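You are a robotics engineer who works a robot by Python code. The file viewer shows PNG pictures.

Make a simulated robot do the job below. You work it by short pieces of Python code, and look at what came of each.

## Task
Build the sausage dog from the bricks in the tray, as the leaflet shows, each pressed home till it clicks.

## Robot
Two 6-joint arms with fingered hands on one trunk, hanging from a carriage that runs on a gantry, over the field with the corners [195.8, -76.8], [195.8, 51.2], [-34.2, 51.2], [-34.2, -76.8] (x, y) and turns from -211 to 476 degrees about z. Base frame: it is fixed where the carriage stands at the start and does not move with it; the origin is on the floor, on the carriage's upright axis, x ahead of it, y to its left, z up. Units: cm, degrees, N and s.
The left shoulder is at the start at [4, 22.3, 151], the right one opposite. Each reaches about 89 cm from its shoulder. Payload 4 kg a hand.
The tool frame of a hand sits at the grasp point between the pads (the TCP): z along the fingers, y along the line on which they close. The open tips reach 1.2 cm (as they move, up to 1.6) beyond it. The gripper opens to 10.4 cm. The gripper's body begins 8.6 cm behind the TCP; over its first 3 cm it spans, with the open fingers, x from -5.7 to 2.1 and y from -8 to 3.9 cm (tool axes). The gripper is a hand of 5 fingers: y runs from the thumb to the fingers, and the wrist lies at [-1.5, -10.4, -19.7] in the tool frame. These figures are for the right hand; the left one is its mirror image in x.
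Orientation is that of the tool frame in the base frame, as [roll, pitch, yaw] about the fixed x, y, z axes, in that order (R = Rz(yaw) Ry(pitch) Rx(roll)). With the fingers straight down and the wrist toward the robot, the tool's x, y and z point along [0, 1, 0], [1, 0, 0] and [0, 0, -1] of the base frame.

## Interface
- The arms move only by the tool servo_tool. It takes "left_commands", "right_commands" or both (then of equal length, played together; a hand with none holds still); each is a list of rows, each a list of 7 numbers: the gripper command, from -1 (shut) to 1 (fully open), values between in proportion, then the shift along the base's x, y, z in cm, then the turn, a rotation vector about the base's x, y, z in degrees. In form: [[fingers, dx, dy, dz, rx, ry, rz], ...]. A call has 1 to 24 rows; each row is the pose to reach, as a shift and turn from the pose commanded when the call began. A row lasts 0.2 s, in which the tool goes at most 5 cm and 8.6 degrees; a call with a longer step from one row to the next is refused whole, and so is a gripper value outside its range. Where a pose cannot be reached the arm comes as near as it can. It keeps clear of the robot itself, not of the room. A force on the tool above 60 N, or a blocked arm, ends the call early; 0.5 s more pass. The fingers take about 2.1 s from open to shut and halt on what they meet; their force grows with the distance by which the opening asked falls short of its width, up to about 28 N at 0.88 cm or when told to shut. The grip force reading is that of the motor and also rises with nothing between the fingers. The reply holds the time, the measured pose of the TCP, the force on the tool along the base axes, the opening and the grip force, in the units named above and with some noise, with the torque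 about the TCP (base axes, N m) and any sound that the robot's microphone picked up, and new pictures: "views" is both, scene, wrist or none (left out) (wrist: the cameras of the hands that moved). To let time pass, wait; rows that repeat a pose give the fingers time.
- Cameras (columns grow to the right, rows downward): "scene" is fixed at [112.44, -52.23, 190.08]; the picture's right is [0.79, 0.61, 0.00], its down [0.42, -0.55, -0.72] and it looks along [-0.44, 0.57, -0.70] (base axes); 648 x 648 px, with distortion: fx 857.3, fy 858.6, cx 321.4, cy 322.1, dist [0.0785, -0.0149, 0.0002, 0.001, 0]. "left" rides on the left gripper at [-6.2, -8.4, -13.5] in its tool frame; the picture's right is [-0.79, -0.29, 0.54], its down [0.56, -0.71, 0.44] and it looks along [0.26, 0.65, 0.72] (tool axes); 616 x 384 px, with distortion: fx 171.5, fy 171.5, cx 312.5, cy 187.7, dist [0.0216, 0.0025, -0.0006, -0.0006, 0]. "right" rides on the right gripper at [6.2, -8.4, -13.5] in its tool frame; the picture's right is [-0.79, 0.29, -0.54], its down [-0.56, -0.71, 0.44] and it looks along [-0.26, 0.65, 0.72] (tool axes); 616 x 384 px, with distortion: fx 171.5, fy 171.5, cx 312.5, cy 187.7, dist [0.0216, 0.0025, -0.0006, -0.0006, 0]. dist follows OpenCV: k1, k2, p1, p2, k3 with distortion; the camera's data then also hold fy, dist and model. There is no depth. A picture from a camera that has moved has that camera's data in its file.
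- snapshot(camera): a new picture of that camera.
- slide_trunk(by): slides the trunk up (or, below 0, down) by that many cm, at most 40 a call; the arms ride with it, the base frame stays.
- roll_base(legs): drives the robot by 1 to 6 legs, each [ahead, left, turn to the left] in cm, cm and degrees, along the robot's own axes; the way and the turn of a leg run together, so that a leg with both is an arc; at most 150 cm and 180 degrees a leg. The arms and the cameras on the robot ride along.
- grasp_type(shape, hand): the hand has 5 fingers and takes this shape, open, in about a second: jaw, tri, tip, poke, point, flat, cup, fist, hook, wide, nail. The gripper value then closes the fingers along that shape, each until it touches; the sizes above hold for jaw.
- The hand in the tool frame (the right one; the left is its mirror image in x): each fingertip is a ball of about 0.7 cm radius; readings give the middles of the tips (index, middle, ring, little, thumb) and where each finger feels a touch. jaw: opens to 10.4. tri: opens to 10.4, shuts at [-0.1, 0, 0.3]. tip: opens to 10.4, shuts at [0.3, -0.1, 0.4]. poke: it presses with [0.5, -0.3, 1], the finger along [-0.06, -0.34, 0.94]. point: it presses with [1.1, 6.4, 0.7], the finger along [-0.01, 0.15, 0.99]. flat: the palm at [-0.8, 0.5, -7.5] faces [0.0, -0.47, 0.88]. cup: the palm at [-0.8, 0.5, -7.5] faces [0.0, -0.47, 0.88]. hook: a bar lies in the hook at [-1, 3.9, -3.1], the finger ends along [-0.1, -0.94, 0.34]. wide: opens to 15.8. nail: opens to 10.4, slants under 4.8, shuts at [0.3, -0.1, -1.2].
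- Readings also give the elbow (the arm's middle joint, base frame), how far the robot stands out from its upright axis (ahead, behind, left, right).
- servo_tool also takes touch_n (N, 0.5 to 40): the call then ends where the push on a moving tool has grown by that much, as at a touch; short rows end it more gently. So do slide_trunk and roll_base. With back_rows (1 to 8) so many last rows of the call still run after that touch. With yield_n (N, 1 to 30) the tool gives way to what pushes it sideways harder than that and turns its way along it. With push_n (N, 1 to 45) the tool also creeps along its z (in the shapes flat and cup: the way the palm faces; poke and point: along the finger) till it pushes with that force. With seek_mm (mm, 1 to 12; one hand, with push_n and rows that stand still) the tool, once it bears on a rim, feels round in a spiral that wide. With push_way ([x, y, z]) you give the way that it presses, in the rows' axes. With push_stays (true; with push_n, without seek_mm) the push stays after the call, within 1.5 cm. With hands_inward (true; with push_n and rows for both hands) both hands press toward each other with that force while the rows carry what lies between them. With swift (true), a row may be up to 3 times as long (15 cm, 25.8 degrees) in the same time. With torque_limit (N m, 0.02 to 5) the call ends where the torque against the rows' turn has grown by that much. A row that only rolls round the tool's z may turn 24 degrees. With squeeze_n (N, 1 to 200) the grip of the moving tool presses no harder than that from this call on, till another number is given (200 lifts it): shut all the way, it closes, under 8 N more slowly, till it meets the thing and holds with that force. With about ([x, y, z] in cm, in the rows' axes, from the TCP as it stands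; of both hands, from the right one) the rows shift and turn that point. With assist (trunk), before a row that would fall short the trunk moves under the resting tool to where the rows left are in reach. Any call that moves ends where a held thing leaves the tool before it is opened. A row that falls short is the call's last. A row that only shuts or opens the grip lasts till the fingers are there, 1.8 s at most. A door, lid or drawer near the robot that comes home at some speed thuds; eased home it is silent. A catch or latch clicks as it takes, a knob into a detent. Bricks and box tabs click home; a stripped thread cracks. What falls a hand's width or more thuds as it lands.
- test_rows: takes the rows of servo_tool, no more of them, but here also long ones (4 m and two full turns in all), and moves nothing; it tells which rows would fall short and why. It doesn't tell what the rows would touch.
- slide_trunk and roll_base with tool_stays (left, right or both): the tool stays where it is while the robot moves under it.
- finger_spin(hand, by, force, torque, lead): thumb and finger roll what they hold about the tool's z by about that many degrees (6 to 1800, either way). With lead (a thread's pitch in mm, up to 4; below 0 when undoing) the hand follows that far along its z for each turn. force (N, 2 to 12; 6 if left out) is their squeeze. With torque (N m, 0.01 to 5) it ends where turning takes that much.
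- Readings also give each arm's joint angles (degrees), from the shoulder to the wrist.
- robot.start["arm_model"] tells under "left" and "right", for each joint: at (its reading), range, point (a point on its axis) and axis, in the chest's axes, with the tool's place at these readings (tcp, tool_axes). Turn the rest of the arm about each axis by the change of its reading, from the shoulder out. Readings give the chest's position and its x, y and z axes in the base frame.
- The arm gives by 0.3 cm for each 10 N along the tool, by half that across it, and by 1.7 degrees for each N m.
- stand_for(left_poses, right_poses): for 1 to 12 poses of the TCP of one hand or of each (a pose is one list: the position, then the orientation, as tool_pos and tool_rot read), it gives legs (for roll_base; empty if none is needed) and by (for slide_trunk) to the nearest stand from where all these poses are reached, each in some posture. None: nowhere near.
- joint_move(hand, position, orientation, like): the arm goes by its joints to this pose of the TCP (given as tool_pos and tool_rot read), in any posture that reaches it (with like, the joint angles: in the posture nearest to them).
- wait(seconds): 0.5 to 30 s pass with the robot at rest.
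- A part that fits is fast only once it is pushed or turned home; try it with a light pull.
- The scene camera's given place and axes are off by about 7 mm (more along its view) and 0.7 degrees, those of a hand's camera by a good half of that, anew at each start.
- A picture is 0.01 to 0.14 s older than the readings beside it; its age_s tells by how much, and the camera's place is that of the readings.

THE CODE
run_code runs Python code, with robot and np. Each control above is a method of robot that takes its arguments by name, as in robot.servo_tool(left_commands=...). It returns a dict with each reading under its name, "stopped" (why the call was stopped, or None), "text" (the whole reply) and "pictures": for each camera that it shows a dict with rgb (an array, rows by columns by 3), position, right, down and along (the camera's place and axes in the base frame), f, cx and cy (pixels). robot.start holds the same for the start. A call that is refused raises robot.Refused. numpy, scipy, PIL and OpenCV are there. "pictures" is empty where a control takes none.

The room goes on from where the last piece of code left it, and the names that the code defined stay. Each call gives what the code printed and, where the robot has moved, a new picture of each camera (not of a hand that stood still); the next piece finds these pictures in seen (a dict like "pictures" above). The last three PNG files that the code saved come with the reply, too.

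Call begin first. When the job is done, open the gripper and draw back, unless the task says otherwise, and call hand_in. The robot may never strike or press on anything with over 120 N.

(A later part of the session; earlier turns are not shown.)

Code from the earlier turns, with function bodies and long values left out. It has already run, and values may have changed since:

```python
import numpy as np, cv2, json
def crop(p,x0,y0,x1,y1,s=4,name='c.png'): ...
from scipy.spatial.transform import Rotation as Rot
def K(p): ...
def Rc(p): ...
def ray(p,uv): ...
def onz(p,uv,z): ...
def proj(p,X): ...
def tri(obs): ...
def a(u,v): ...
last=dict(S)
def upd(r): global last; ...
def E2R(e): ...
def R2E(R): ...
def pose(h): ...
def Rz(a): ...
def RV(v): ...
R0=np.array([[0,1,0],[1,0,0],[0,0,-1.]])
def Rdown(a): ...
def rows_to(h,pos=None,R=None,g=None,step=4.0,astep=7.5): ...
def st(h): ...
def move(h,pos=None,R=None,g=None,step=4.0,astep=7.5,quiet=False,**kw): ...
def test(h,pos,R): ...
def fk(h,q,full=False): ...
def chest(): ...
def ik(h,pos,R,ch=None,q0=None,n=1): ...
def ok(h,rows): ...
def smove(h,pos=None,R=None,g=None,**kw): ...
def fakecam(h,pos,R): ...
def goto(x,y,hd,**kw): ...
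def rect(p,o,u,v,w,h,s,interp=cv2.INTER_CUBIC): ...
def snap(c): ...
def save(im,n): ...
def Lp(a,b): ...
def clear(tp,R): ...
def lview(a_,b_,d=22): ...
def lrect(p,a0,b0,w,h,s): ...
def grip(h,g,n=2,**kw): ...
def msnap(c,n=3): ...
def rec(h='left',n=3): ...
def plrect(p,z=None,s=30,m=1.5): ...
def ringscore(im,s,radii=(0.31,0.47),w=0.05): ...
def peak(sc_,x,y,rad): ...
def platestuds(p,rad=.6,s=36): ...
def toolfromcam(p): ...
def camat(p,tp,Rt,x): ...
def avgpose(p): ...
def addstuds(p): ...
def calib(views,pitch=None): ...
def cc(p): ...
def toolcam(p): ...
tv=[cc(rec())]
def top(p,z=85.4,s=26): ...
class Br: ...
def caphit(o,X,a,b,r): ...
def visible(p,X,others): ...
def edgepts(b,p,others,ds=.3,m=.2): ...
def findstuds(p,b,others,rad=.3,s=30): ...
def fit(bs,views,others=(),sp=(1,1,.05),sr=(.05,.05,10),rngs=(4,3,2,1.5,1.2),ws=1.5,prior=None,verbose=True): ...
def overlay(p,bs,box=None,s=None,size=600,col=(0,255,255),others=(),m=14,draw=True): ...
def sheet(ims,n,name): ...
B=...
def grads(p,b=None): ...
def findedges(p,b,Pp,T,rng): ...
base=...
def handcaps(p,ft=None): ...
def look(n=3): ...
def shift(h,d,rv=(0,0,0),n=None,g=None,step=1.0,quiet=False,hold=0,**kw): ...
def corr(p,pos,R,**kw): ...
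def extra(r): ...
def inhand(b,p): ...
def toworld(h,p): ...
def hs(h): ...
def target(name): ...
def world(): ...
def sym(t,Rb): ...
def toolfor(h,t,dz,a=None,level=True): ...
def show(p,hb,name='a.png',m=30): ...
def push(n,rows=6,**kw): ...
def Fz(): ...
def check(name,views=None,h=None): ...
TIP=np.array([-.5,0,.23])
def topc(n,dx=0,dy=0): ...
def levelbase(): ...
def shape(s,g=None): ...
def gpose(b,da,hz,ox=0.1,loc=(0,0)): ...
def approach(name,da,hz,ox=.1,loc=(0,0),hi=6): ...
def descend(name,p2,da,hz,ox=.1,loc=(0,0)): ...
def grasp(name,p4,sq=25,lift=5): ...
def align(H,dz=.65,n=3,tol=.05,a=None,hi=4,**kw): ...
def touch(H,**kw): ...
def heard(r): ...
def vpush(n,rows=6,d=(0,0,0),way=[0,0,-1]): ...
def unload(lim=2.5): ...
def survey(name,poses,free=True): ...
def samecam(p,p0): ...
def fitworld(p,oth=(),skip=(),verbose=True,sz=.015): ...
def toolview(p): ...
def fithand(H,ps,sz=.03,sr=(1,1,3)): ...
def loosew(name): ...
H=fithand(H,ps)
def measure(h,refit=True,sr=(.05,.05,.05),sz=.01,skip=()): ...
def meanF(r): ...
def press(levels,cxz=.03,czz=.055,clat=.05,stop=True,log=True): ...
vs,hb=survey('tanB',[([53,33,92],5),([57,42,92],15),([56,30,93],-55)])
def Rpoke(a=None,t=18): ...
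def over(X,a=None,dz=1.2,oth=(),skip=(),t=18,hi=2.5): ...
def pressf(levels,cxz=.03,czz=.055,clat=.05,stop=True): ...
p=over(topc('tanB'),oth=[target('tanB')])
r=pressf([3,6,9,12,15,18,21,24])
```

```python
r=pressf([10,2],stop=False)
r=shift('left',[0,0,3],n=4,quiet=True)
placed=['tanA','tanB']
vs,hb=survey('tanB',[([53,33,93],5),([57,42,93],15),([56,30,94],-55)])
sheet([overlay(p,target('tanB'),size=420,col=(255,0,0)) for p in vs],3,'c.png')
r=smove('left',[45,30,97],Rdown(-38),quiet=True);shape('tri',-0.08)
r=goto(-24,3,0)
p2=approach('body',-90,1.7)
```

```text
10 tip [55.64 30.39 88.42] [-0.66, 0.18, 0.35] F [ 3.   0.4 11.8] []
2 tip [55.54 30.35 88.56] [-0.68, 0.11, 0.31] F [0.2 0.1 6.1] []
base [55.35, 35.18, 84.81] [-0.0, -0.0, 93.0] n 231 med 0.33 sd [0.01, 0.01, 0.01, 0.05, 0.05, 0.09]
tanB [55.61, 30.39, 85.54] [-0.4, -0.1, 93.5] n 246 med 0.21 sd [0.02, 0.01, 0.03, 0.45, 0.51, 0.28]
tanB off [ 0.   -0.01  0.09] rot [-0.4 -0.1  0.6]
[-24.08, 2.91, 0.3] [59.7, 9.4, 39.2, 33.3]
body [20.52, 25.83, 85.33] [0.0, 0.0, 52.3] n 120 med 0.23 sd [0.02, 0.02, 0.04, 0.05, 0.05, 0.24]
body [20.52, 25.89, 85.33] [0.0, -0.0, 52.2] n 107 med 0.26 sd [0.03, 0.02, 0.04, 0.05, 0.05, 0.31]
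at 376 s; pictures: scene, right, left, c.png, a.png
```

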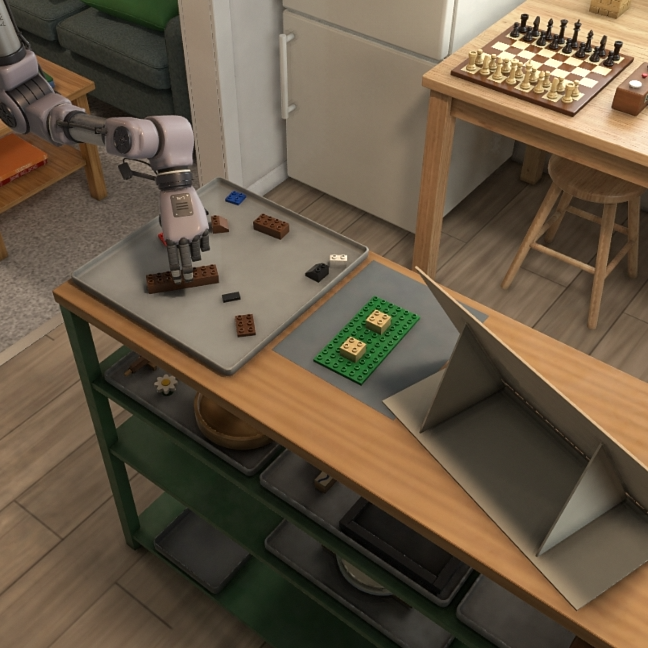

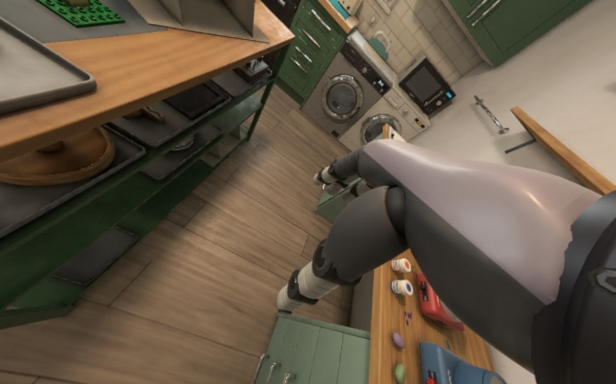

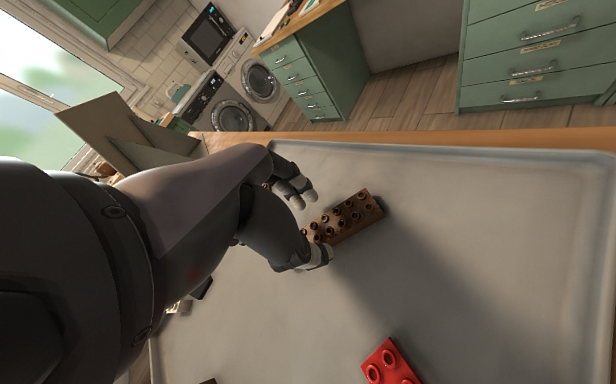

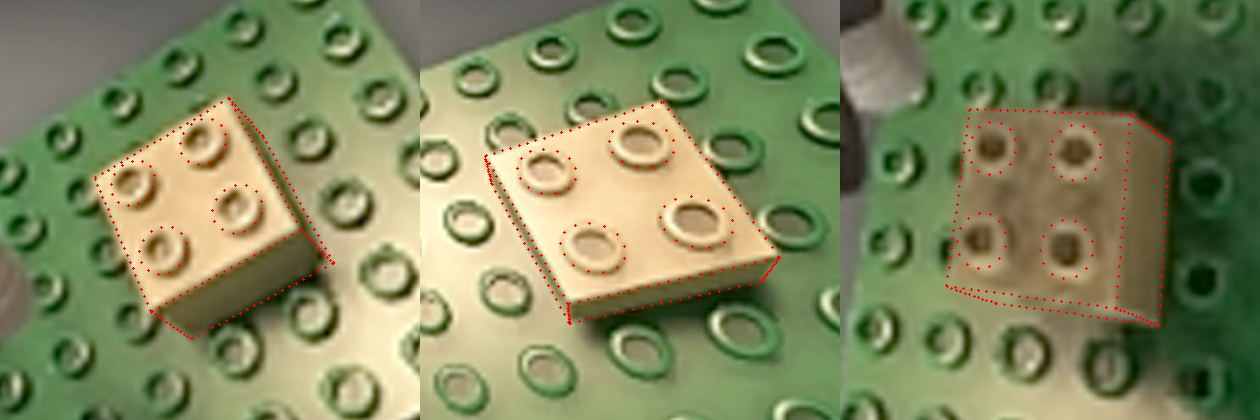

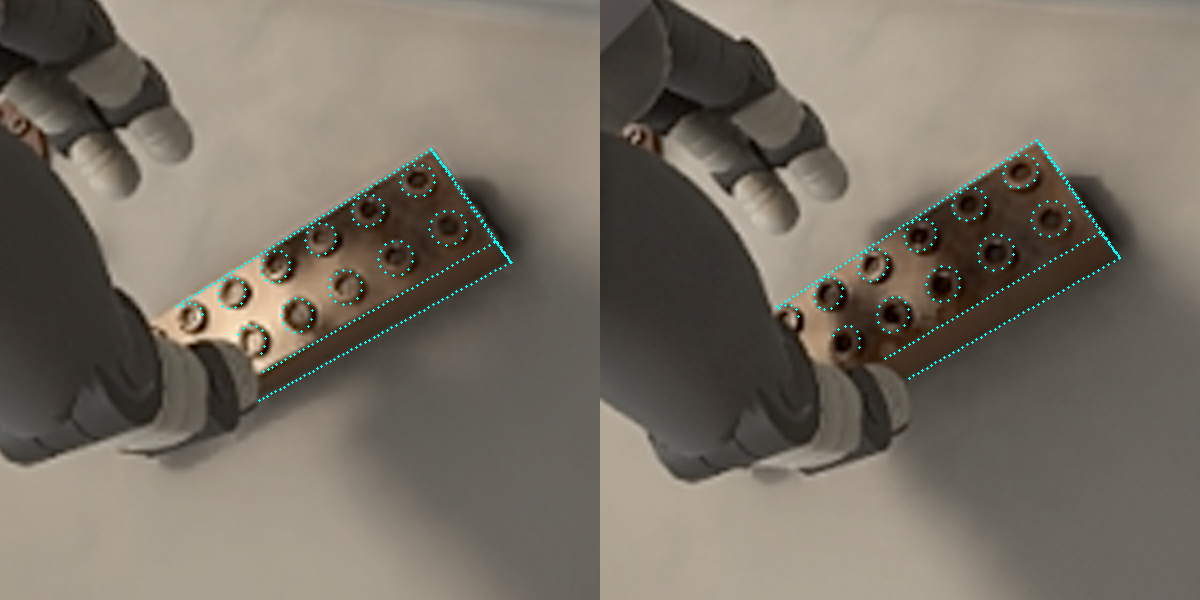

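```python
BZ=84.86
p4=descend('body',p2,-90,1.6)
H=grasp('body',p4)
ps=[look()]
r=shift('left',[0,0,4],quiet=True);ps.append(look())
H=fithand(H,ps)
```

```text
body [20.43, 25.8, 85.32] [0.0, -0.0, 52.2] n 112 med 0.22 sd [0.02, 0.02, 0.04, 0.05, 0.05, 0.27]
body [20.57, 25.81, 85.36] [0.0, -0.0, 52.4] n 99 med 0.38 sd [0.03, 0.02, 0.04, 0.05, 0.05, 0.32]
in hand [0.13, -0.01, 1.61] yaw 90.1 tilt about tool x 0.1 about tool y -0.0 
left_ft_force: [-0.1, -0.2, 0.2] | left_mean force: [0.23, 0.03, 0.11] | left_ft_torque: [0.02, -0.01, 0.01] | left_gripper_width: 2.3 | left_grip_force: 25.2 | left_touch: [[-0.65, 1.59, 0.46], [1.08, 1.49, 0.48], -, -, [0.02, -1.58, 0.31]] | left joints allow a turn about the tool's z of: [90.0, -40.0] | stops so far: 2
[[-0.69, 2.07, 0.42], [0.95, 1.96, 0.34], [2.57, -0.65, -6.21], [4.21, -0.97, -6.7], [-0.05, -2.04, 0.36]]
body [20.61, 25.81, 85.35] [1.7, -0.7, 53.0] n 95 med 0.2 sd [0.03, 0.02, 0.03, 0.49, 0.68, 0.26]
in hand [0.16, 0.03, 1.62] yaw 90.7 tilt about tool x 1.9 about tool y 0.7
left_ft_force: [0.5, 0.5, 0.0] | left_ft_torque: [0.02, -0.01, -0.04] | left_gripper_width: 2.26 | left_grip_force: 25.5 | left_touch: [[-0.75, 1.6, 0.36], [1.0, 1.46, 0.35], -, -, [-0.03, -1.6, 0.3]] | left joints allow a turn about the tool's z of: [70.0, -40.0] | stops so far: 2
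body [20.46, 25.81, 90.2] [1.7, -1.2, 52.7] n 100 med 0.14 sd [0.02, 0.02, 0.03, 0.47, 0.58, 0.24]
in hand [0.2, 0.04, 1.63] yaw 90.5 tilt about tool x 1.8 about tool y 1.2
in hand [0.2, 0.05, 1.64] yaw 90.5 tilt about tool x 1.7 about tool y 1.3 [0.01 0.02 0.03 0.41 0.32 0.17]
at 386 s; pictures: scene, left, b.png
```

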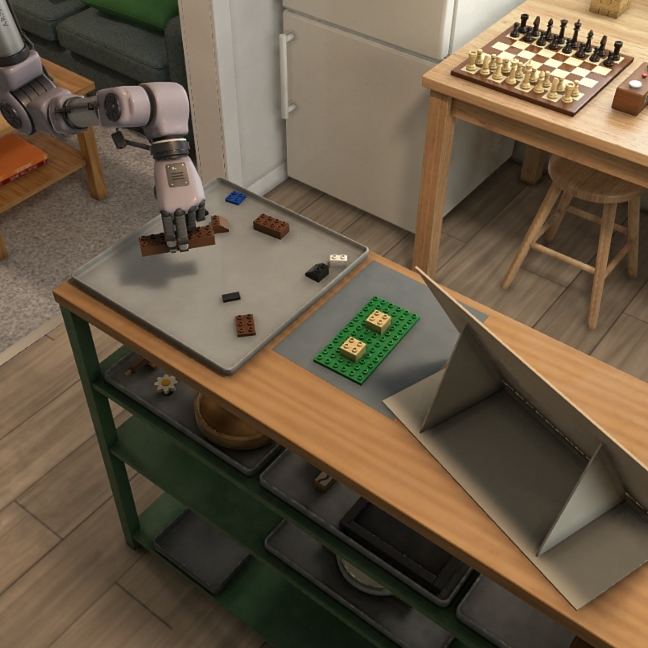

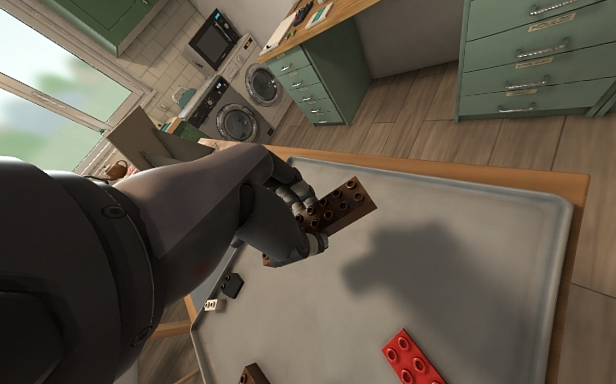

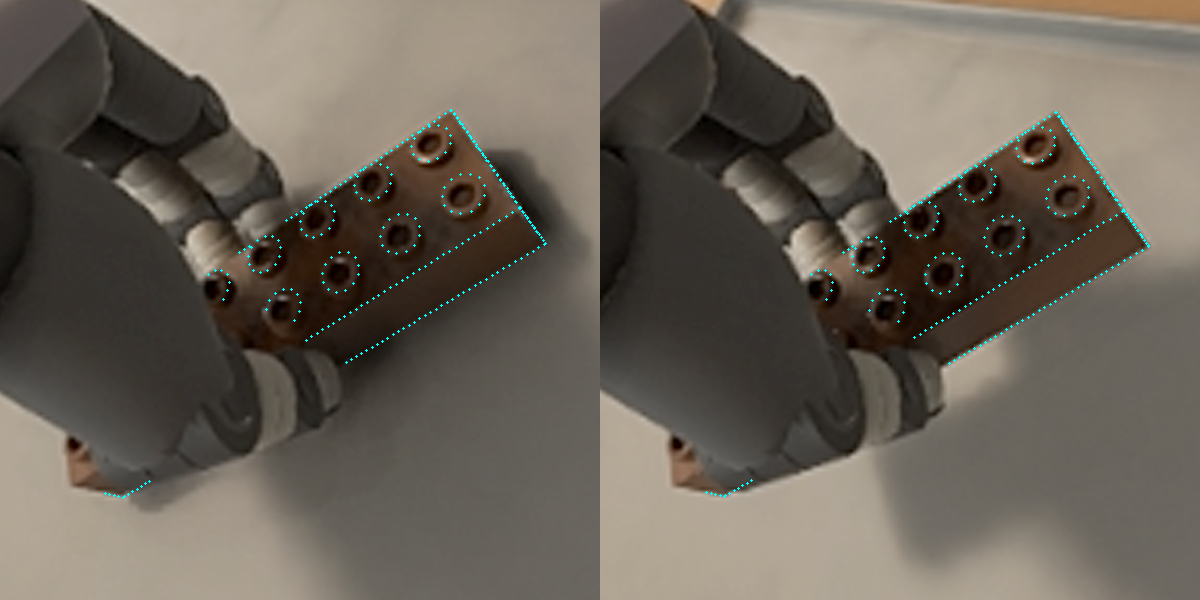

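```python
import io,contextlib
def medfit(b,views,**kw):
    s=io.StringIO()
    with contextlib.redirect_stdout(s): fit(b,views,**kw)
    return float(s.getvalue().split('med')[1].split()[0])
for gap in(.015,.04,.065):
  for se in(.15,.22,.29):
    GAP=gap;SEFF=se;out=[];zz=[]
    for nm,vw in(('body',[p4]),('body',[p2]),('body',[tv[1]]),('head',[tv[1]]),('red',[tv[1]]),('top',[tv[0]]),('tail',[tv[1]])):
        b=B[nm].copy();out.append(medfit(b,vw,sp=(.3,.3,.3),rngs=(2,1.2,1.2)));zz.append(round(b.pos[2],2))
    print(gap,se,out,round(np.mean(out),3),zz)
GAP=.015;SEFF=.2
```

```text
0.015 0.15 [0.31, 0.26, 0.18, 0.16, 0.24, 0.14, 0.21] 0.214 [np.float64(85.73), np.float64(85.31), np.float64(85.39), np.float64(85.32), np.float64(85.22), np.float64(85.16), np.float64(85.42)]
0.015 0.22 [0.36, 0.25, 0.18, 0.16, 0.19, 0.14, 0.21] 0.213 [np.float64(85.51), np.float64(85.28), np.float64(85.35), np.float64(85.32), np.float64(85.23), np.float64(85.17), np.float64(85.42)]
0.015 0.29 [0.28, 0.22, 0.18, 0.15, 0.16, 0.15, 0.22] 0.194 [np.float64(85.41), np.float64(85.33), np.float64(85.31), np.float64(85.31), np.float64(85.23), np.float64(85.16), np.float64(85.42)]
0.04 0.15 [0.3, 0.22, 0.15, 0.14, 0.21, 0.15, 0.2] 0.196 [np.float64(85.38), np.float64(85.42), np.float64(85.51), np.float64(85.54), np.float64(85.51), np.float64(85.45), np.float64(85.65)]
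0.04 0.22 [0.31, 0.23, 0.14, 0.13, 0.18, 0.15, 0.2] 0.191 [np.float64(85.49), np.float64(85.43), np.float64(85.47), np.float64(85.53), np.float64(85.51), np.float64(85.46), np.float64(85.66)]
0.04 0.29 [0.23, 0.19, 0.15, 0.13, 0.15, 0.18, 0.21] 0.177 [np.float64(85.48), np.float64(85.44), np.float64(85.43), np.float64(85.53), np.float64(85.5), np.float64(85.44), np.float64(85.65)]
0.065 0.15 [0.28, 0.21, 0.15, 0.15, 0.21, 0.17, 0.27] 0.206 [np.float64(85.5), np.float64(85.59), np.float64(85.6), np.float64(85.79), np.float64(85.76), np.float64(85.72), np.float64(85.88)]
0.065 0.22 [0.23, 0.21, 0.17, 0.14, 0.19, 0.19, 0.27] 0.2 [np.float64(85.58), np.float64(85.6), np.float64(85.56), np.float64(85.77), np.float64(85.75), np.float64(85.72), np.float64(85.87)]
0.065 0.29 [0.18, 0.14, 0.19, 0.13, 0.22, 0.2, 0.28] 0.191 [np.float64(85.6), np.float64(85.54), np.float64(85.52), np.float64(85.75), np.float64(85.75), np.float64(85.68), np.float64(85.87)]
at 386 s; pictures: none, as the robot has not moved
```

```python
GAP=.03;SEFF=.25;SH=.42;BZ=84.83
for b in B.values(): b.build()
base.build();H.build();levelbase()
def ssnap(n=4):
    p=msnap('scene',n);del p['r']
    if 'SCAM' in globals(): p.update(SCAM)
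    return p
ps_=ssnap()
tray=[n for n in B if n not in placed+['body']]
for n in tray: B[n].pos[2]=85.4;B[n].R=Rz(B[n].yaw());fit(B[n],tv,sp=(.3,.3,.02),rngs=(2,1.2),verbose=False)
objs=[o.copy() for o in world()]+[B[n].copy() for n in tray];o0=objs[0].copy()
fit(objs,[ps_],sp=(1,1,1),sr=(.7,.7,.7),rngs=(6,4,3,2,1.5,1.2),ws=1)
dR=o0.R@objs[0].R.T
SCAM={'position':dR@(ps_['position']-objs[0].pos)+o0.pos,**{k:dR@ps_[k] for k in('right','down','along')}}
print(SCAM);ps_.update(SCAM)
for n in tray:
    b=B[n].copy();fit(b,[ps_],sp=(.3,.3,.01),rngs=(2,1.2),verbose=False);print(n,(b.pos-B[n].pos).round(2),round(b.yaw()-B[n].yaw(),1))
sheet([overlay(ps_,world(),size=640),overlay(ps_,[B[n] for n in tray],size=640)],2,'a.png')
```

```text
base [55.68, 34.76, 85.24] [-0.2, -0.0, 92.7] n 1064 med 0.28 sd [0.05, 0.06, 0.08, 0.07, 0.05, 0.03]
{'position': array([112.82693635, -51.46197114, 189.58043353]), 'right': array([ 0.79065471,  0.61225451, -0.00296618]), 'down': array([ 0.42469967, -0.55204826, -0.71758721]), 'along': array([-0.44096722,  0.56609494, -0.69648338])}
white [ 0.07 -0.12 -0.  ] -1.2
ear1 [-0.   -0.02  0.  ] 358.3
top [-0.   -0.01 -0.  ] -0.4
tile [ 0.   -0.04 -0.  ] -1.9
head [ 0.02 -0.01 -0.  ] -0.7
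tail [-0.04  0.08  0.  ] 0.8
blue [ 0.04  0.05 -0.  ] 1.6
red [-0.01  0.27  0.  ] 0.5
ear2 [0.04 0.13 0.  ] 5.1
at 386 s; pictures: a.png
```

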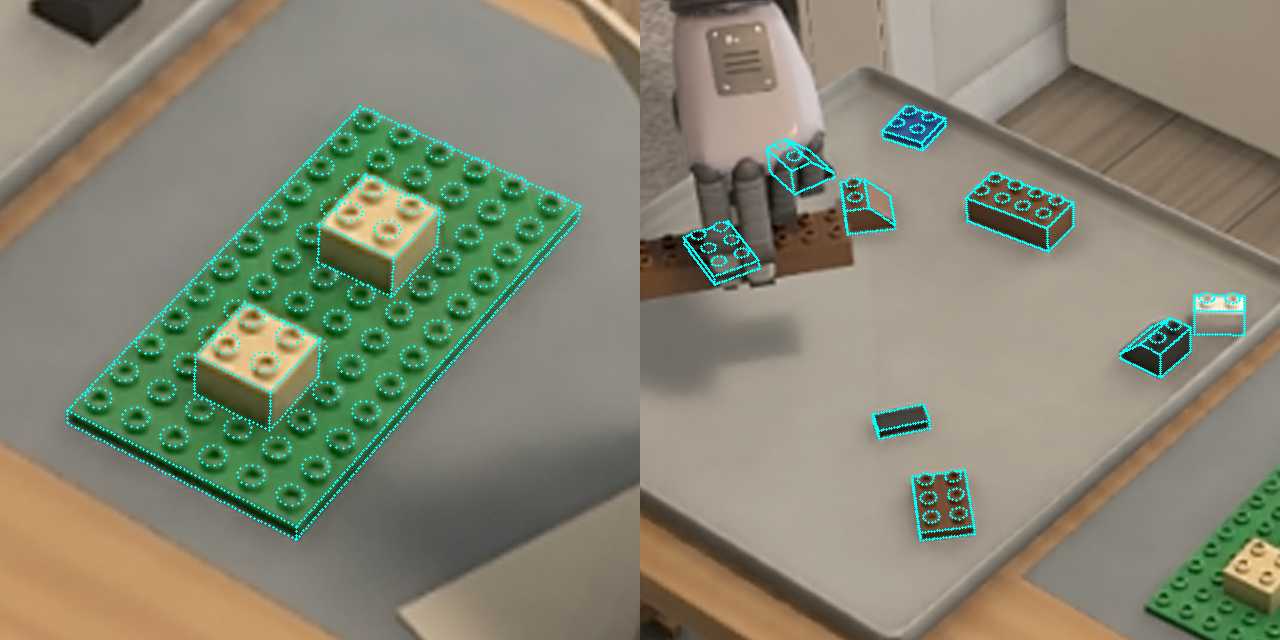

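```python
def bodycaps(p):
    W=lambda v:p['tp']+p['Rt']@np.array(v,float);c=handcaps(p,p['ft'])
    for x_ in(-1,1,3,4.5): c+=[(W([x_,3,-7.5]),W([x_,-4,-14]),1.9)]
    for k in(1,2,3):
        f=p['ft'][k]
        if f[2]<-2.5: c+=[(W([f[0],3,-7]),W([f[0],2.5,-2.8]),1.2),(W([f[0],2.5,-2.8]),W(f),1.1)]
    return c+[(W([1.5,-4,-14]),W([1.5,-10.4,-20]),5)]
def scenerel(p,oth=(),skip=()):
    s=ssnap();s['caps']=bodycaps(p);objs=[o.copy() for o in world() if o.name not in skip]
    fit(objs,[s],others=list(oth),sp=(.3,.3,.01),sr=(.02,.02,1),rngs=(2,1.5,1.2),ws=1,verbose=False)
    dR=base.R@objs[0].R.T;s['position']=dR@(s['position']-objs[0].pos)+base.pos
    for k in('right','down','along'): s[k]=dR@s[k]
    return s
def measure2(h,sp=(.15,.15,.15),sr=(1,1,1),name='a.png',m=16):
    p=look();hb=toworld(h,p);fitworld(p,[hb],verbose=False);s=scenerel(p,[hb])
    sd=fit(hb,[p,s],others=[o for o in world() if o.name!='base'],sp=sp,sr=sr,rngs=(2,1.5,1.2),verbose=False)
    h2=inhand(hb,p);t=target(h.name)
    e=base.R.T@(hb.pos-t.pos);er=Rot.from_matrix(base.R.T@hb.R@sym(t,hb.R).T@base.R).as_rotvec(degrees=True);p['e']=e;p['er']=er
    print(hs(h2),'| off',e.round(2),'rot',er.round(1),'sd',sd.round(2),'F',last['left_ft_force'],'plate',base.pos.round(2),round(base.yaw(),1))
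    if name: sheet([overlay(q,[hb],others=[o for o in world() if o.name!='base'],size=640,m=m) for q in(p,s)],2,name)
    return p,hb,h2
r=smove('left',[26,30,97],Rdown(3),quiet=True)
r=goto(-5,3,0)
pos,R=toolfor(H,target('body'),4,a=3);r=smove('left',pos,R)
pos,R=toolfor(H,target('body'),1.3);r=smove('left',pos,R)
p,hb,h2=measure2(H)
```

```text
[-4.37, 2.42, 0.4] [59.7, 9.4, 33.3, 33.3]
left pos [55.42, 33.41, 93.08] rot [-179.9, 0.0, 92.6] F [-0.3, -0.3, -0.1] w 2.26 gf 24.7 q [20.3, 4.0, 0.0, 79.5, 2.9, -63.1, 1.6]
left pos [55.44, 33.37, 90.41] rot [-179.9, 0.0, 92.1] F [-0.2, -0.6, -0.3] w 2.26 gf 25.1 q [20.2, 3.8, 0.0, 74.7, 3.1, -58.0, 0.9]
in hand [0.17, -0.0, 1.6] yaw 90.6 tilt about tool x 1.0 about tool y 0.9 | off [-0.04 -0.01  1.35] rot [ 1.1 -0.9 -0.1] sd [0.02 0.01 0.03 0.34 0.47 0.17] F [0.6, -0.3, 0.0] plate [55.39 35.22 84.85] 92.9
at 393 s; pictures: scene, right, left, a.png
```

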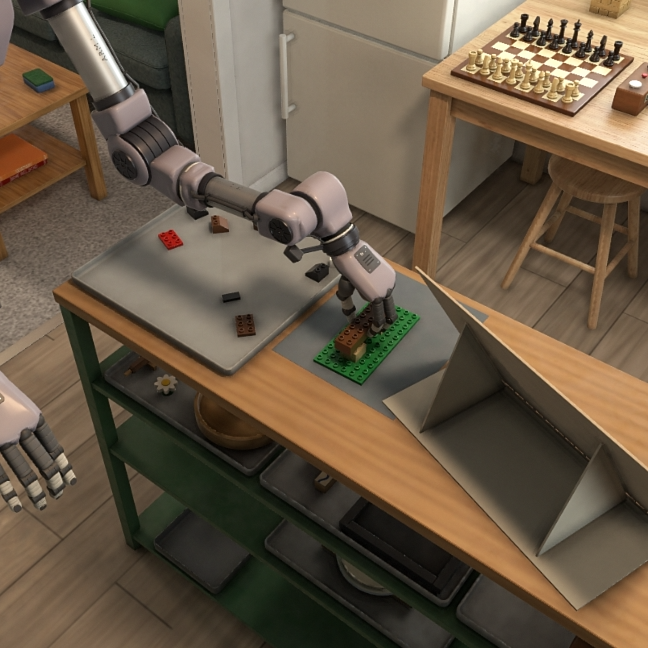

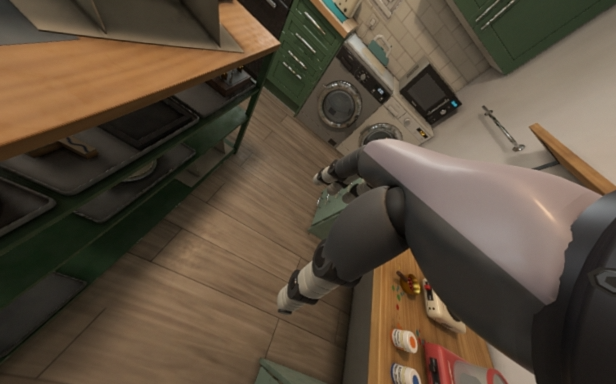

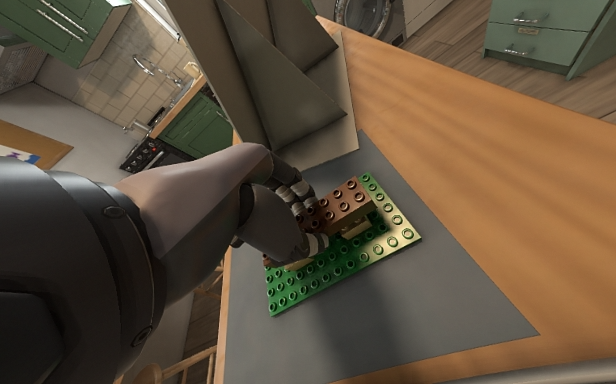

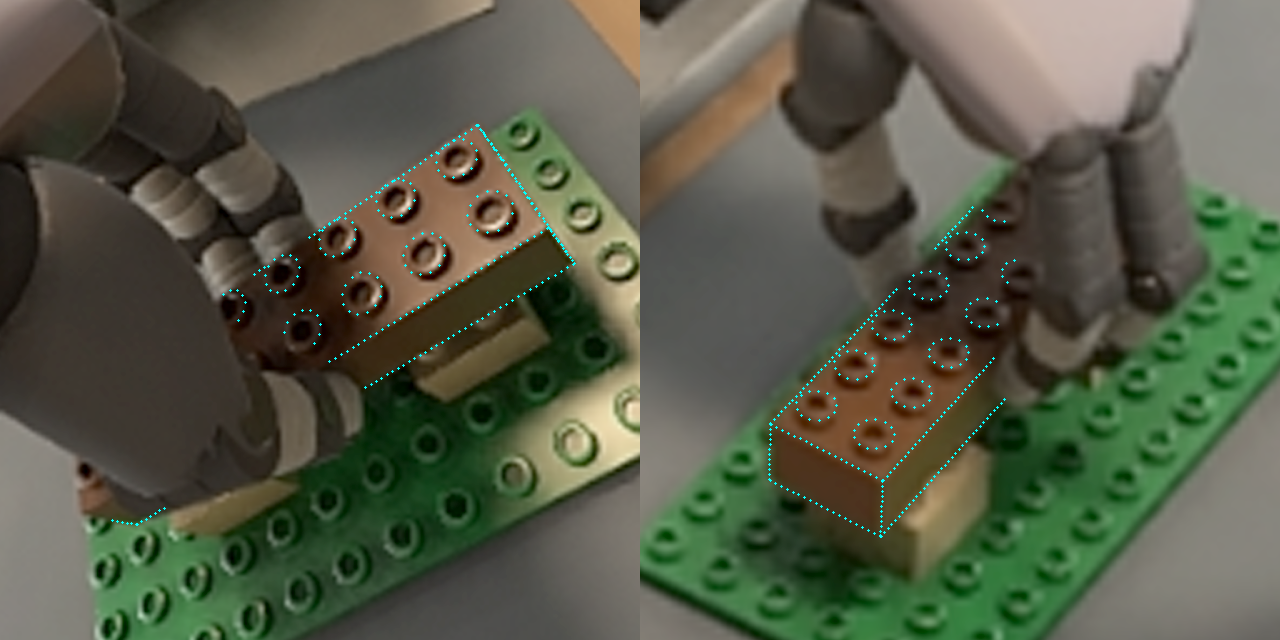

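```python
def fine(H,dz=.7,n=4,tol=.05,ytol=.35,lev=0,**kw):
    for i in range(n+1):
        p,hb,h2=measure2(H,**kw);e,er=p['e'],p['er']
        if i==n or (np.hypot(e[0],e[1])<tol and abs(er[2])<ytol and e[2]<dz+.25 and (i>0 or not lev)): break
        rv=-base.R@(er*[lev*(i==0),lev*(i==0),1 if abs(er[2])>ytol*.6 else 0]);d=-base.R@(e-[0,0,dz])
        if abs(d[2])<.15: d[2]=0
        d=d-(RV(rv)-np.eye(3))@(hb.pos-p['tp'])
        r=shift('left',d,rv,quiet=True,touch_n=3)
    return p,hb,h2
def touch2(H,depth=.9,**kw):
    r=shift('left',[0,0,-depth],n=12,touch_n=3,quiet=True);print(heard(r),r.get('left_touch'))
    return measure2(H,**kw)
H=h2
p,hb,h2=fine(H,lev=.7)
p,hb,h2=touch2(H)
```

```text
in hand [0.16, 0.0, 1.6] yaw 90.6 tilt about tool x 0.9 about tool y 0.8 | off [-0.05 -0.02  1.35] rot [ 0.9 -0.8 -0.1] sd [0.02 0.01 0.03 0.34 0.46 0.17] F [-0.3, 0.5, -0.1] plate [55.39 35.22 84.85] 92.9
in hand [0.2, -0.03, 1.55] yaw 90.4 tilt about tool x 1.2 about tool y 0.5 | off [0.05 0.05 0.64] rot [ 0.6  0.3 -0.3] sd [0.02 0.01 0.03 0.35 0.45 0.17] F [0.2, -0.6, 0.2] plate [55.33 35.22 84.85] 92.9
in hand [0.2, -0.05, 1.53] yaw 90.4 tilt about tool x 1.2 about tool y 0.7 | off [0.01 0.14 0.63] rot [ 0.7  0.1 -0.2] sd [0.02 0.01 0.03 0.35 0.48 0.18] F [0.3, 0.0, -0.3] plate [55.4  35.16 84.85] 92.8
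in hand [0.2, -0.04, 1.54] yaw 90.4 tilt about tool x 1.3 about tool y 0.6 | off [-0.02  0.    0.65] rot [ 0.7  0.2 -0.3] sd [0.02 0.01 0.03 0.36 0.46 0.18] F [0.4, 0.9, -0.8] plate [55.35 35.14 84.85] 92.9
STOPPED: stopped in row 7 (left hand): the force on the tool changed by as much as was asked; the commanded pose now lies on the row's line, as far along as the tool got
[] [[-0.7, 1.45, 0.36], [1.05, 1.54, 0.37], None, None, [0.03, -1.68, 0.31]]
in hand [0.2, -0.02, 1.57] yaw 90.5 tilt about tool x 0.9 about tool y 0.8 | off [ 0.03 -0.03  0.29] rot [0.3 0.  0.2] sd [0.02 0.01 0.03 0.36 0.47 0.18] F [-0.9, 0.3, 1.4] plate [55.2  35.2  84.85] 92.6
at 399 s; pictures: scene, left, a.png
```

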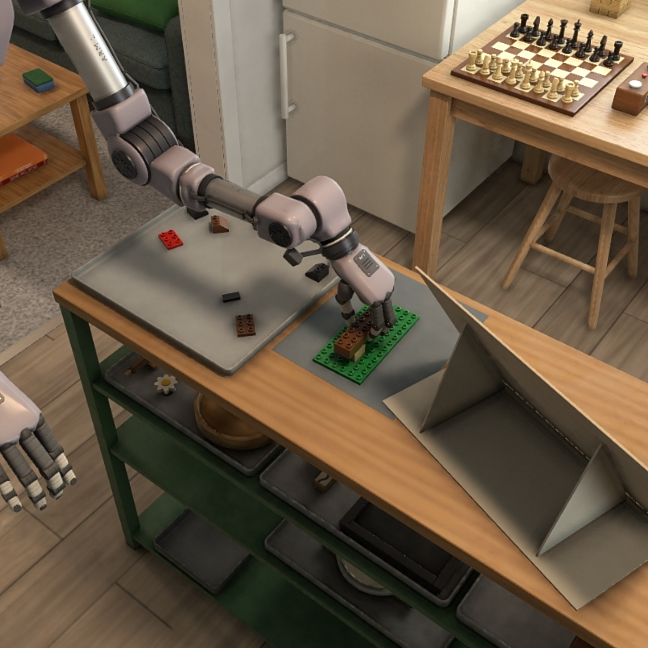

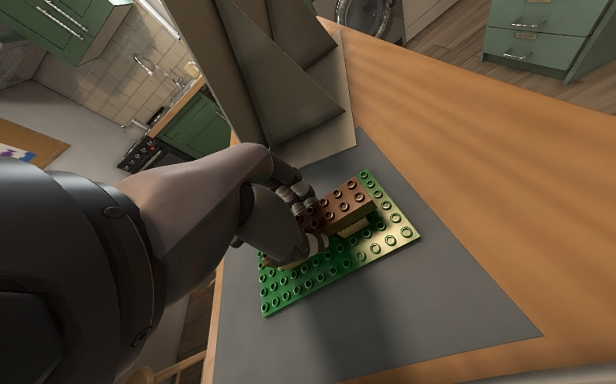

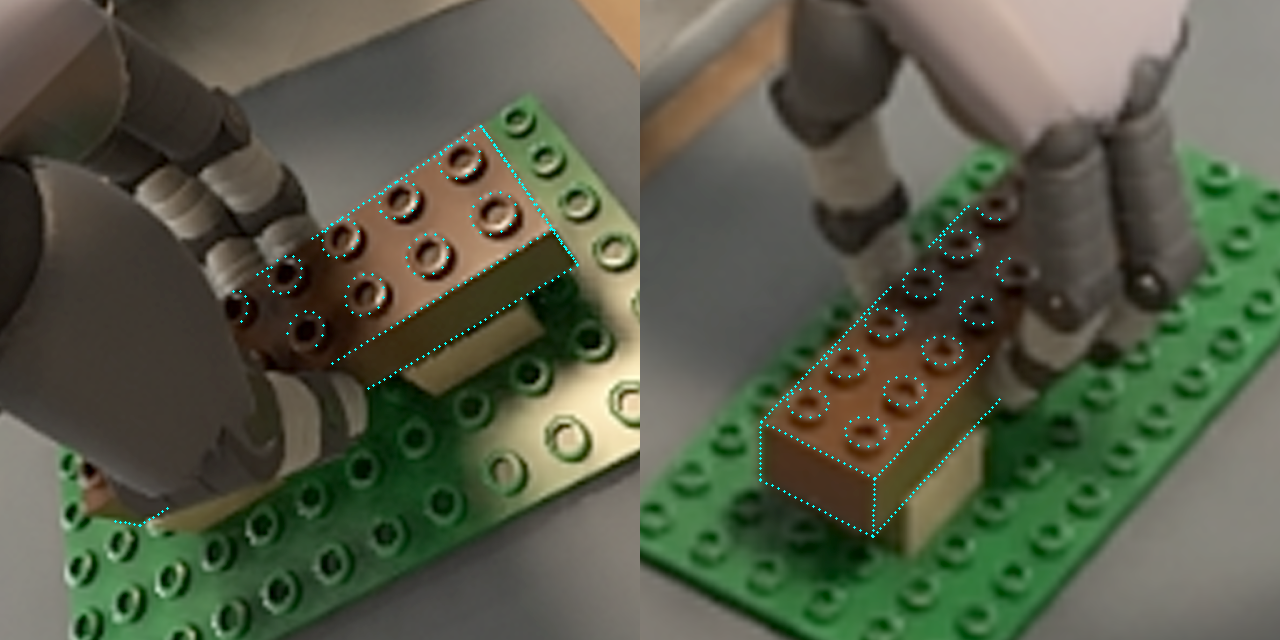

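```python
r=press([5,9,13]);r=press([6,1.5],stop=False)
p,hb,h2=measure2(H,name=None)
r=grip('left',-0.15,1);print(heard(r))
r=shift('left',[0,0,4.5],n=5,quiet=True);shape('poke')
def Rpoke(a=None,t=16): return Rz(base.yaw()-90 if a is None else a)@RV([0,-t,0])@R0
p=over(topc('body',4.8),oth=[target('body')],t=16,dz=1.5,hi=2)
r=pressf([4,9,14,18,21,24,27])
```

```text
5 pos [55.41, 33.45, 89.35] F [ 0.4 -0.6  3.8] T [0.01, -0.01, -0.02] w 2.28 []
9 pos [55.37, 33.36, 89.2] F [-0.5 -0.7  8.7] T [0.0, 0.03, -0.01] w 2.28 []
13 pos [55.35, 33.36, 89.15] F [ 2.8 -0.1 10. ] T [0.05, 0.01, 0.0] w 2.38 []
6 pos [55.4, 33.35, 89.16] F [-0.   0.6  7.5] T [-0.02, 0.06, 0.03] w 2.39 []
1.5 pos [55.41, 33.36, 89.19] F [-0.9 -0.4  3.1] T [0.03, 0.06, -0.03] w 2.38 []
in hand [0.19, -0.07, 1.54] yaw 90.5 tilt about tool x 0.7 about tool y 0.9 | off [ 0.01 -0.01  0.28] rot [-0.1 -0.3  0.2] sd [0.02 0.01 0.03 0.34 0.49 0.18] F [-1.0, -0.4, 3.4] plate [55.29 35.13 84.86] 92.6
[]
base [55.3, 35.2, 84.86] [0.0, -0.0, 92.4] n 206 med 0.43 sd [0.01, 0.01, 0.01, 0.05, 0.05, 0.08]
left to go [ 0.09 -0.11 -0.04]
STOPPED: stopped in row 6 (left hand): the force on the tool changed by as much as was asked; the commanded pose now lies on the row's line, as far along as the tool got
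stopped in row 6 (left hand): the force on the tool changed by as much as was asked; the commanded pose now lies on the row's line, as far along as the tool got []
tip bottom rel [-0.13  0.1   0.89] [[-1.04, 0.26, 1.17], None, None, None, None]
4 tip [55.17 38.29 90.8 ] [-0.55, -0.09, 0.24] F [-0.1  0.2  0. ] []
9 tip [54.83 38.24 90.48] [-0.48, -0.09, 0.29] F [0.6 0.7 2.9] []
14 tip [54.96 38.41 90.24] [-0.44, 0.13, 0.41] F [0.8 1.6 9.9] []
18 tip [54.9  38.37 90.19] [-0.47, -0.01, 0.38] F [ 1.6 -0.1 15.1] []
21 tip [54.89 38.38 90.18] [-0.47, -0.01, 0.38] F [ 1.9  0.5 19.3] []
24 tip [54.8  38.34 90.09] [-0.47, -0.01, 0.38] F [ 1.7  1.3 22.3] []
27 tip [54.8  38.24 90.12] [-0.6, 0.19, 0.37] F [-3.5  1.4 27.5] []
at 428 s; pictures: scene, left
```

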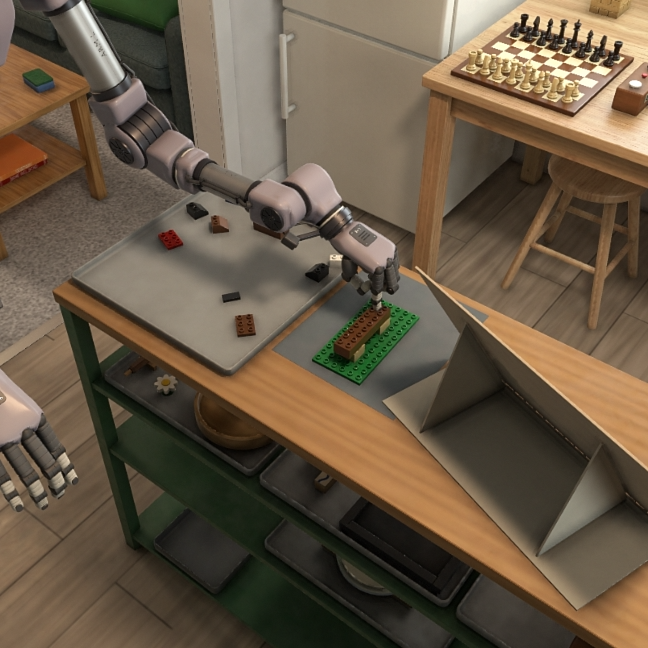

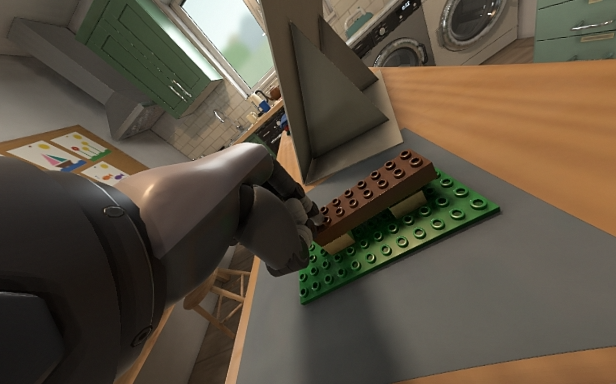

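```python
r=pressf([14,3],stop=False)
r=shift('left',[0,0,2.5],n=3,quiet=True)
def state(name,pic='a.png'):
    p=look();t=target(name);fitworld(p,[t],[name],verbose=False);hb=target(name);t=target(name);s=scenerel(p,[hb],[name])
    sd=fit(hb,[p,s],others=[o for o in world() if o.name not in('base',name)],sp=(.2,.2,.4),sr=(3,3,2),rngs=(3,2,1.5,1.2),verbose=False)
    print(name,'off',(base.R.T@(hb.pos-t.pos)).round(2),'rot',Rot.from_matrix(base.R.T@hb.R@t.R.T@base.R).as_rotvec(degrees=True).round(1),'sd',sd.round(2),'plate',base.pos.round(2),round(base.yaw(),1))
    if pic: sheet([overlay(q,[hb],others=[o for o in world() if o.name not in('base',name)],size=640,m=16) for q in(p,s)],2,pic)
    return p,hb
state('body')
p=over(topc('body',-3.2),oth=[target('body')],t=16,dz=1.5,hi=1)
r=pressf([4,9,14,18,21,24,27])
```

```text
14 tip [54.85 38.29 90.  ] [-0.62, 0.4, 0.4] F [-3.   0.4 16.7] []
3 tip [54.79 38.31 90.2 ] [-0.58, 0.27, 0.33] F [ 0.2 -0.1  4. ] []
body off [-0.03 -0.01  0.18] rot [0.5 2.  0.2] sd [0.01 0.01 0.01 0.14 0.35 0.11] plate [54.94 35.05 84.86] 93.2
base [54.9, 35.15, 84.85] [0.0, -0.0, 93.4] n 228 med 0.36 sd [0.01, 0.01, 0.01, 0.05, 0.05, 0.08]
left to go [ 0.17  0.04 -0.09]
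STOPPED: stopped in row 11 (left hand): the force on the tool changed by as much as was asked; the commanded pose now lies on the row's line, as far along as the tool got
stopped in row 11 (left hand): the force on the tool changed by as much as was asked; the commanded pose now lies on the row's line, as far along as the tool got []
tip bottom rel [0.16 0.29 0.48] [[-0.6, -0.56, 0.46], None, None, None, None]
4 tip [55.2  30.16 90.52] [-0.67, 0.18, 0.32] F [-0.4 -0.1  3.6] []
9 tip [55.14 30.3  90.28] [-0.56, -0.07, 0.22] F [ 1.  -1.4  8.3] []
14 tip [54.96 30.3  90.21] [-0.51, -0.01, 0.36] F [ 0.6 -0.6  8.3] []
18 tip [55.02 30.22 89.91] [-0.53, -0.11, 0.32] F [ 0.8 -1.3 16.1] []
21 tip [55.07 30.31 90.19] [-0.5, 0.06, 0.3] F [-0.2 -0.3 20.8] []
24 tip [55.04 30.25 90.18] [-0.51, 0.03, 0.28] F [-0.3  0.2 23.2] []
27 tip [55.04 30.28 90.14] [-0.48, 0.03, 0.28] F [ 1.1 -0.2 25.2] []
at 452 s; pictures: scene, left, a.png
```

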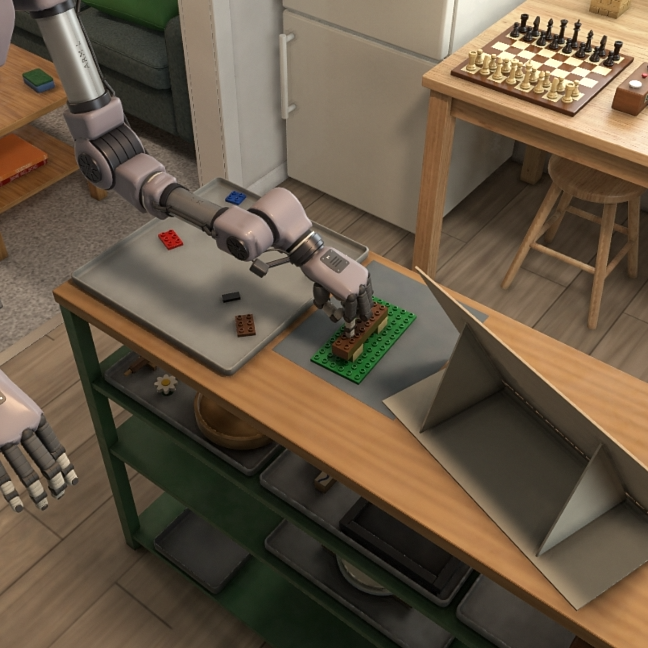

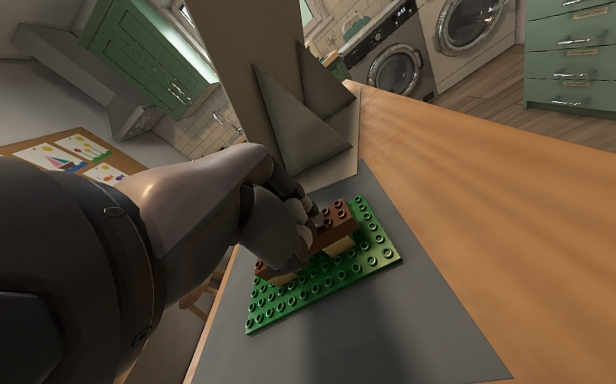

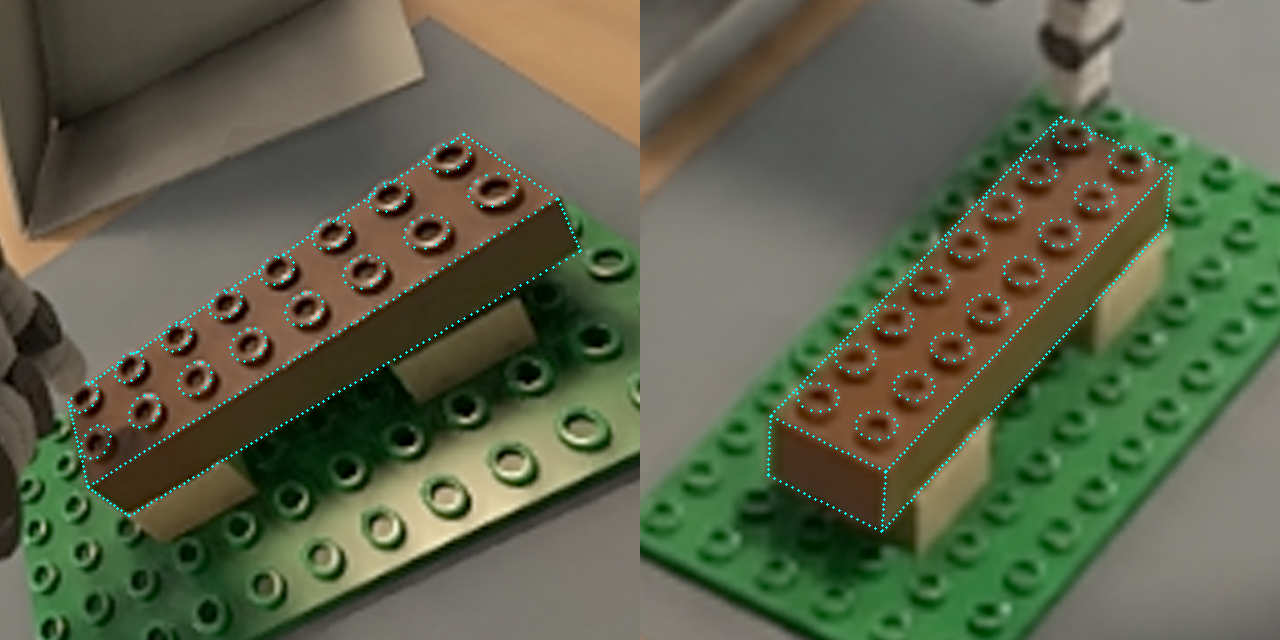

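```python
state('body')
r=pressf([30,33])
state('body')
```

```text
body off [-0.05  0.   -0.  ] rot [0.8 0.  0.2] sd [0.02 0.01 0.01 0.18 0.55 0.12] plate [54.92 34.99 84.86] 93.5
30 tip [54.97 30.24 90.26] [-0.52, 0.04, 0.25] F [ 1.4  0.7 29.7] []
33 tip [54.92 30.26 90.17] [-0.49, -0.01, 0.3] F [ 0.5  1.4 32.9] []
body off [-0.05  0.   -0.  ] rot [ 1.  -0.1  0.2] sd [0.02 0.01 0.01 0.18 0.53 0.12] plate [54.87 35.07 84.86] 93.6
at 457 s; pictures: scene, a.png
```

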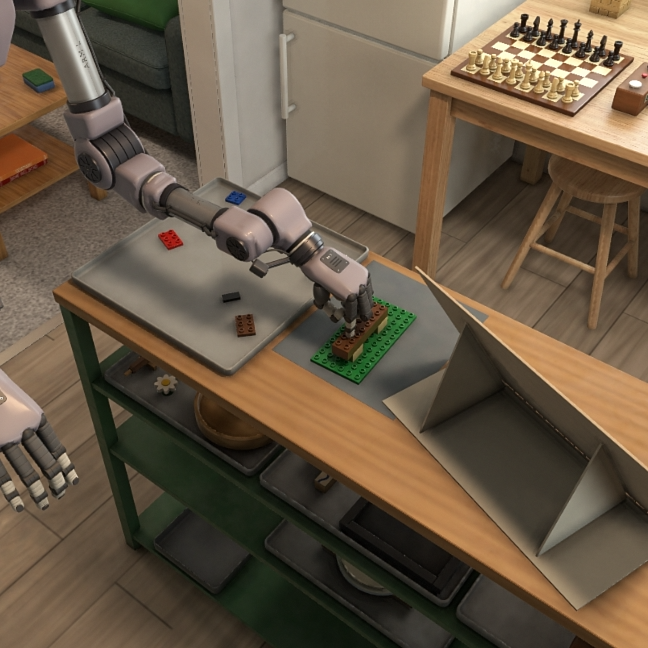

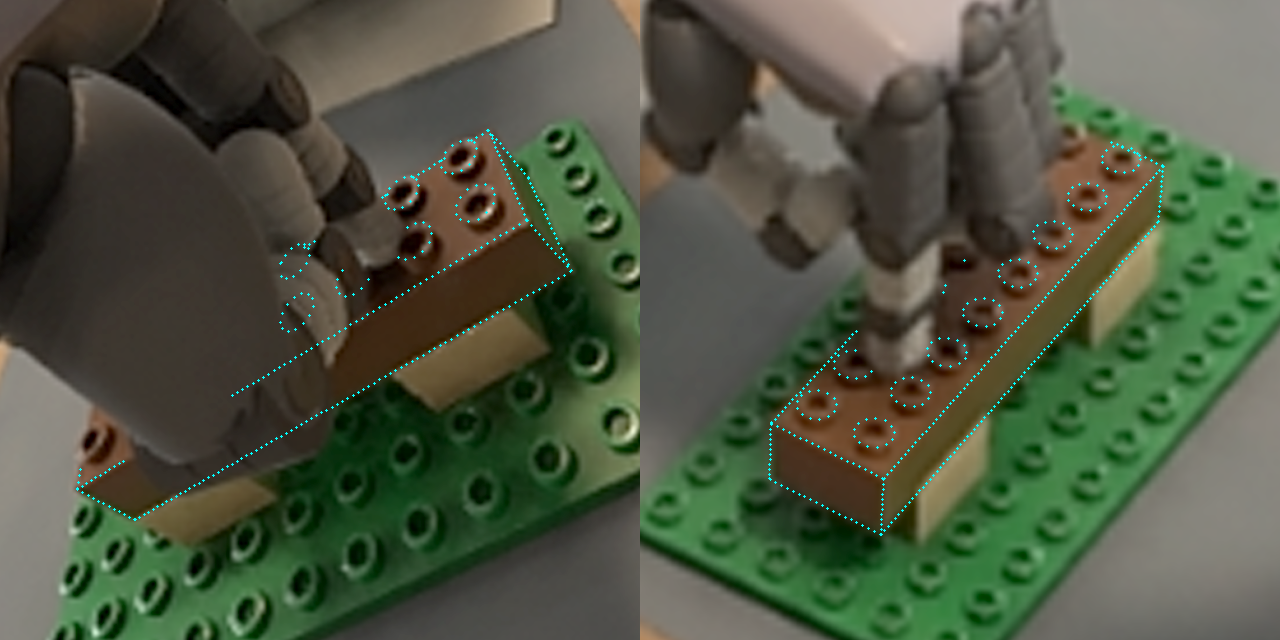

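```python
HEARD=[]
def upd(r):
    last.update({k:v for k,v in r.items() if k!='pictures'})
    for l in r.get('text','').split('\n'):
        if l.startswith('heard'): HEARD.append((r.get('t'),l));print('>>>',r.get('t'),l)
    if r.get('stopped') and 'as much as was asked' not in r['stopped']: print('STOPPED:',r['stopped'])
    return r
print('heard' in last,last.get('heard'))
def pressf(levels,cxz=.03,czz=.055,clat=.05,stop=True):
    n0=len(HEARD)
    for n in levels:
        r=press([n],cxz,czz,clat,log=False);tp,Rt=pose('left')
        print(n,'tip',(tp+Rt@np.array(last['left_fingertips'][0])).round(2),last['left_fingertips'][0],'F',meanF(r).round(1))
        if r['stopped'] or (stop and len(HEARD)>n0): break
    return r
r=pressf([18,4],stop=False)
r=shift('left',[0,0,2.5],n=3,quiet=True)
state('body')
p=over(topc('body',4.8),oth=[target('body')],t=16,dz=1.5,hi=1)
r=pressf([5,12,18,24,29])
```

```text
True click
18 tip [54.89 30.45 90.02] [-0.4, -0.24, 0.21] F [ 1.4 -0.6 19.6]
4 tip [55.02 30.19 89.99] [-0.55, -0.2, 0.31] F [-1.3  0.8  8.8]
body off [-0.04  0.01 -0.  ] rot [1.3 0.2 0.2] sd [0.02 0.01 0.01 0.17 0.5  0.12] plate [54.87 34.99 84.85] 93.5
base [54.92, 34.96, 84.85] [0.0, 0.0, 93.4] n 199 med 0.33 sd [0.01, 0.01, 0.01, 0.05, 0.05, 0.08]
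left to go [ 0.1  -0.02  0.14]
stopped in row 10 (left hand): the force on the tool changed by as much as was asked; the commanded pose now lies on the row's line, as far along as the tool got []
tip bottom rel [0.06 0.27 0.06] [[-0.85, -0.02, 0.8], None, None, None, None]
5 tip [54.57 38.15 90.08] [-0.52, -0.04, 0.31] F [0.  1.  3.5]
>>> 470.7 heard: click
12 tip [54.53 38.12 90.08] [-0.46, -0.13, 0.27] F [ 1.2 -0.1 10.3]
at 471 s; pictures: scene, left, a.png
```

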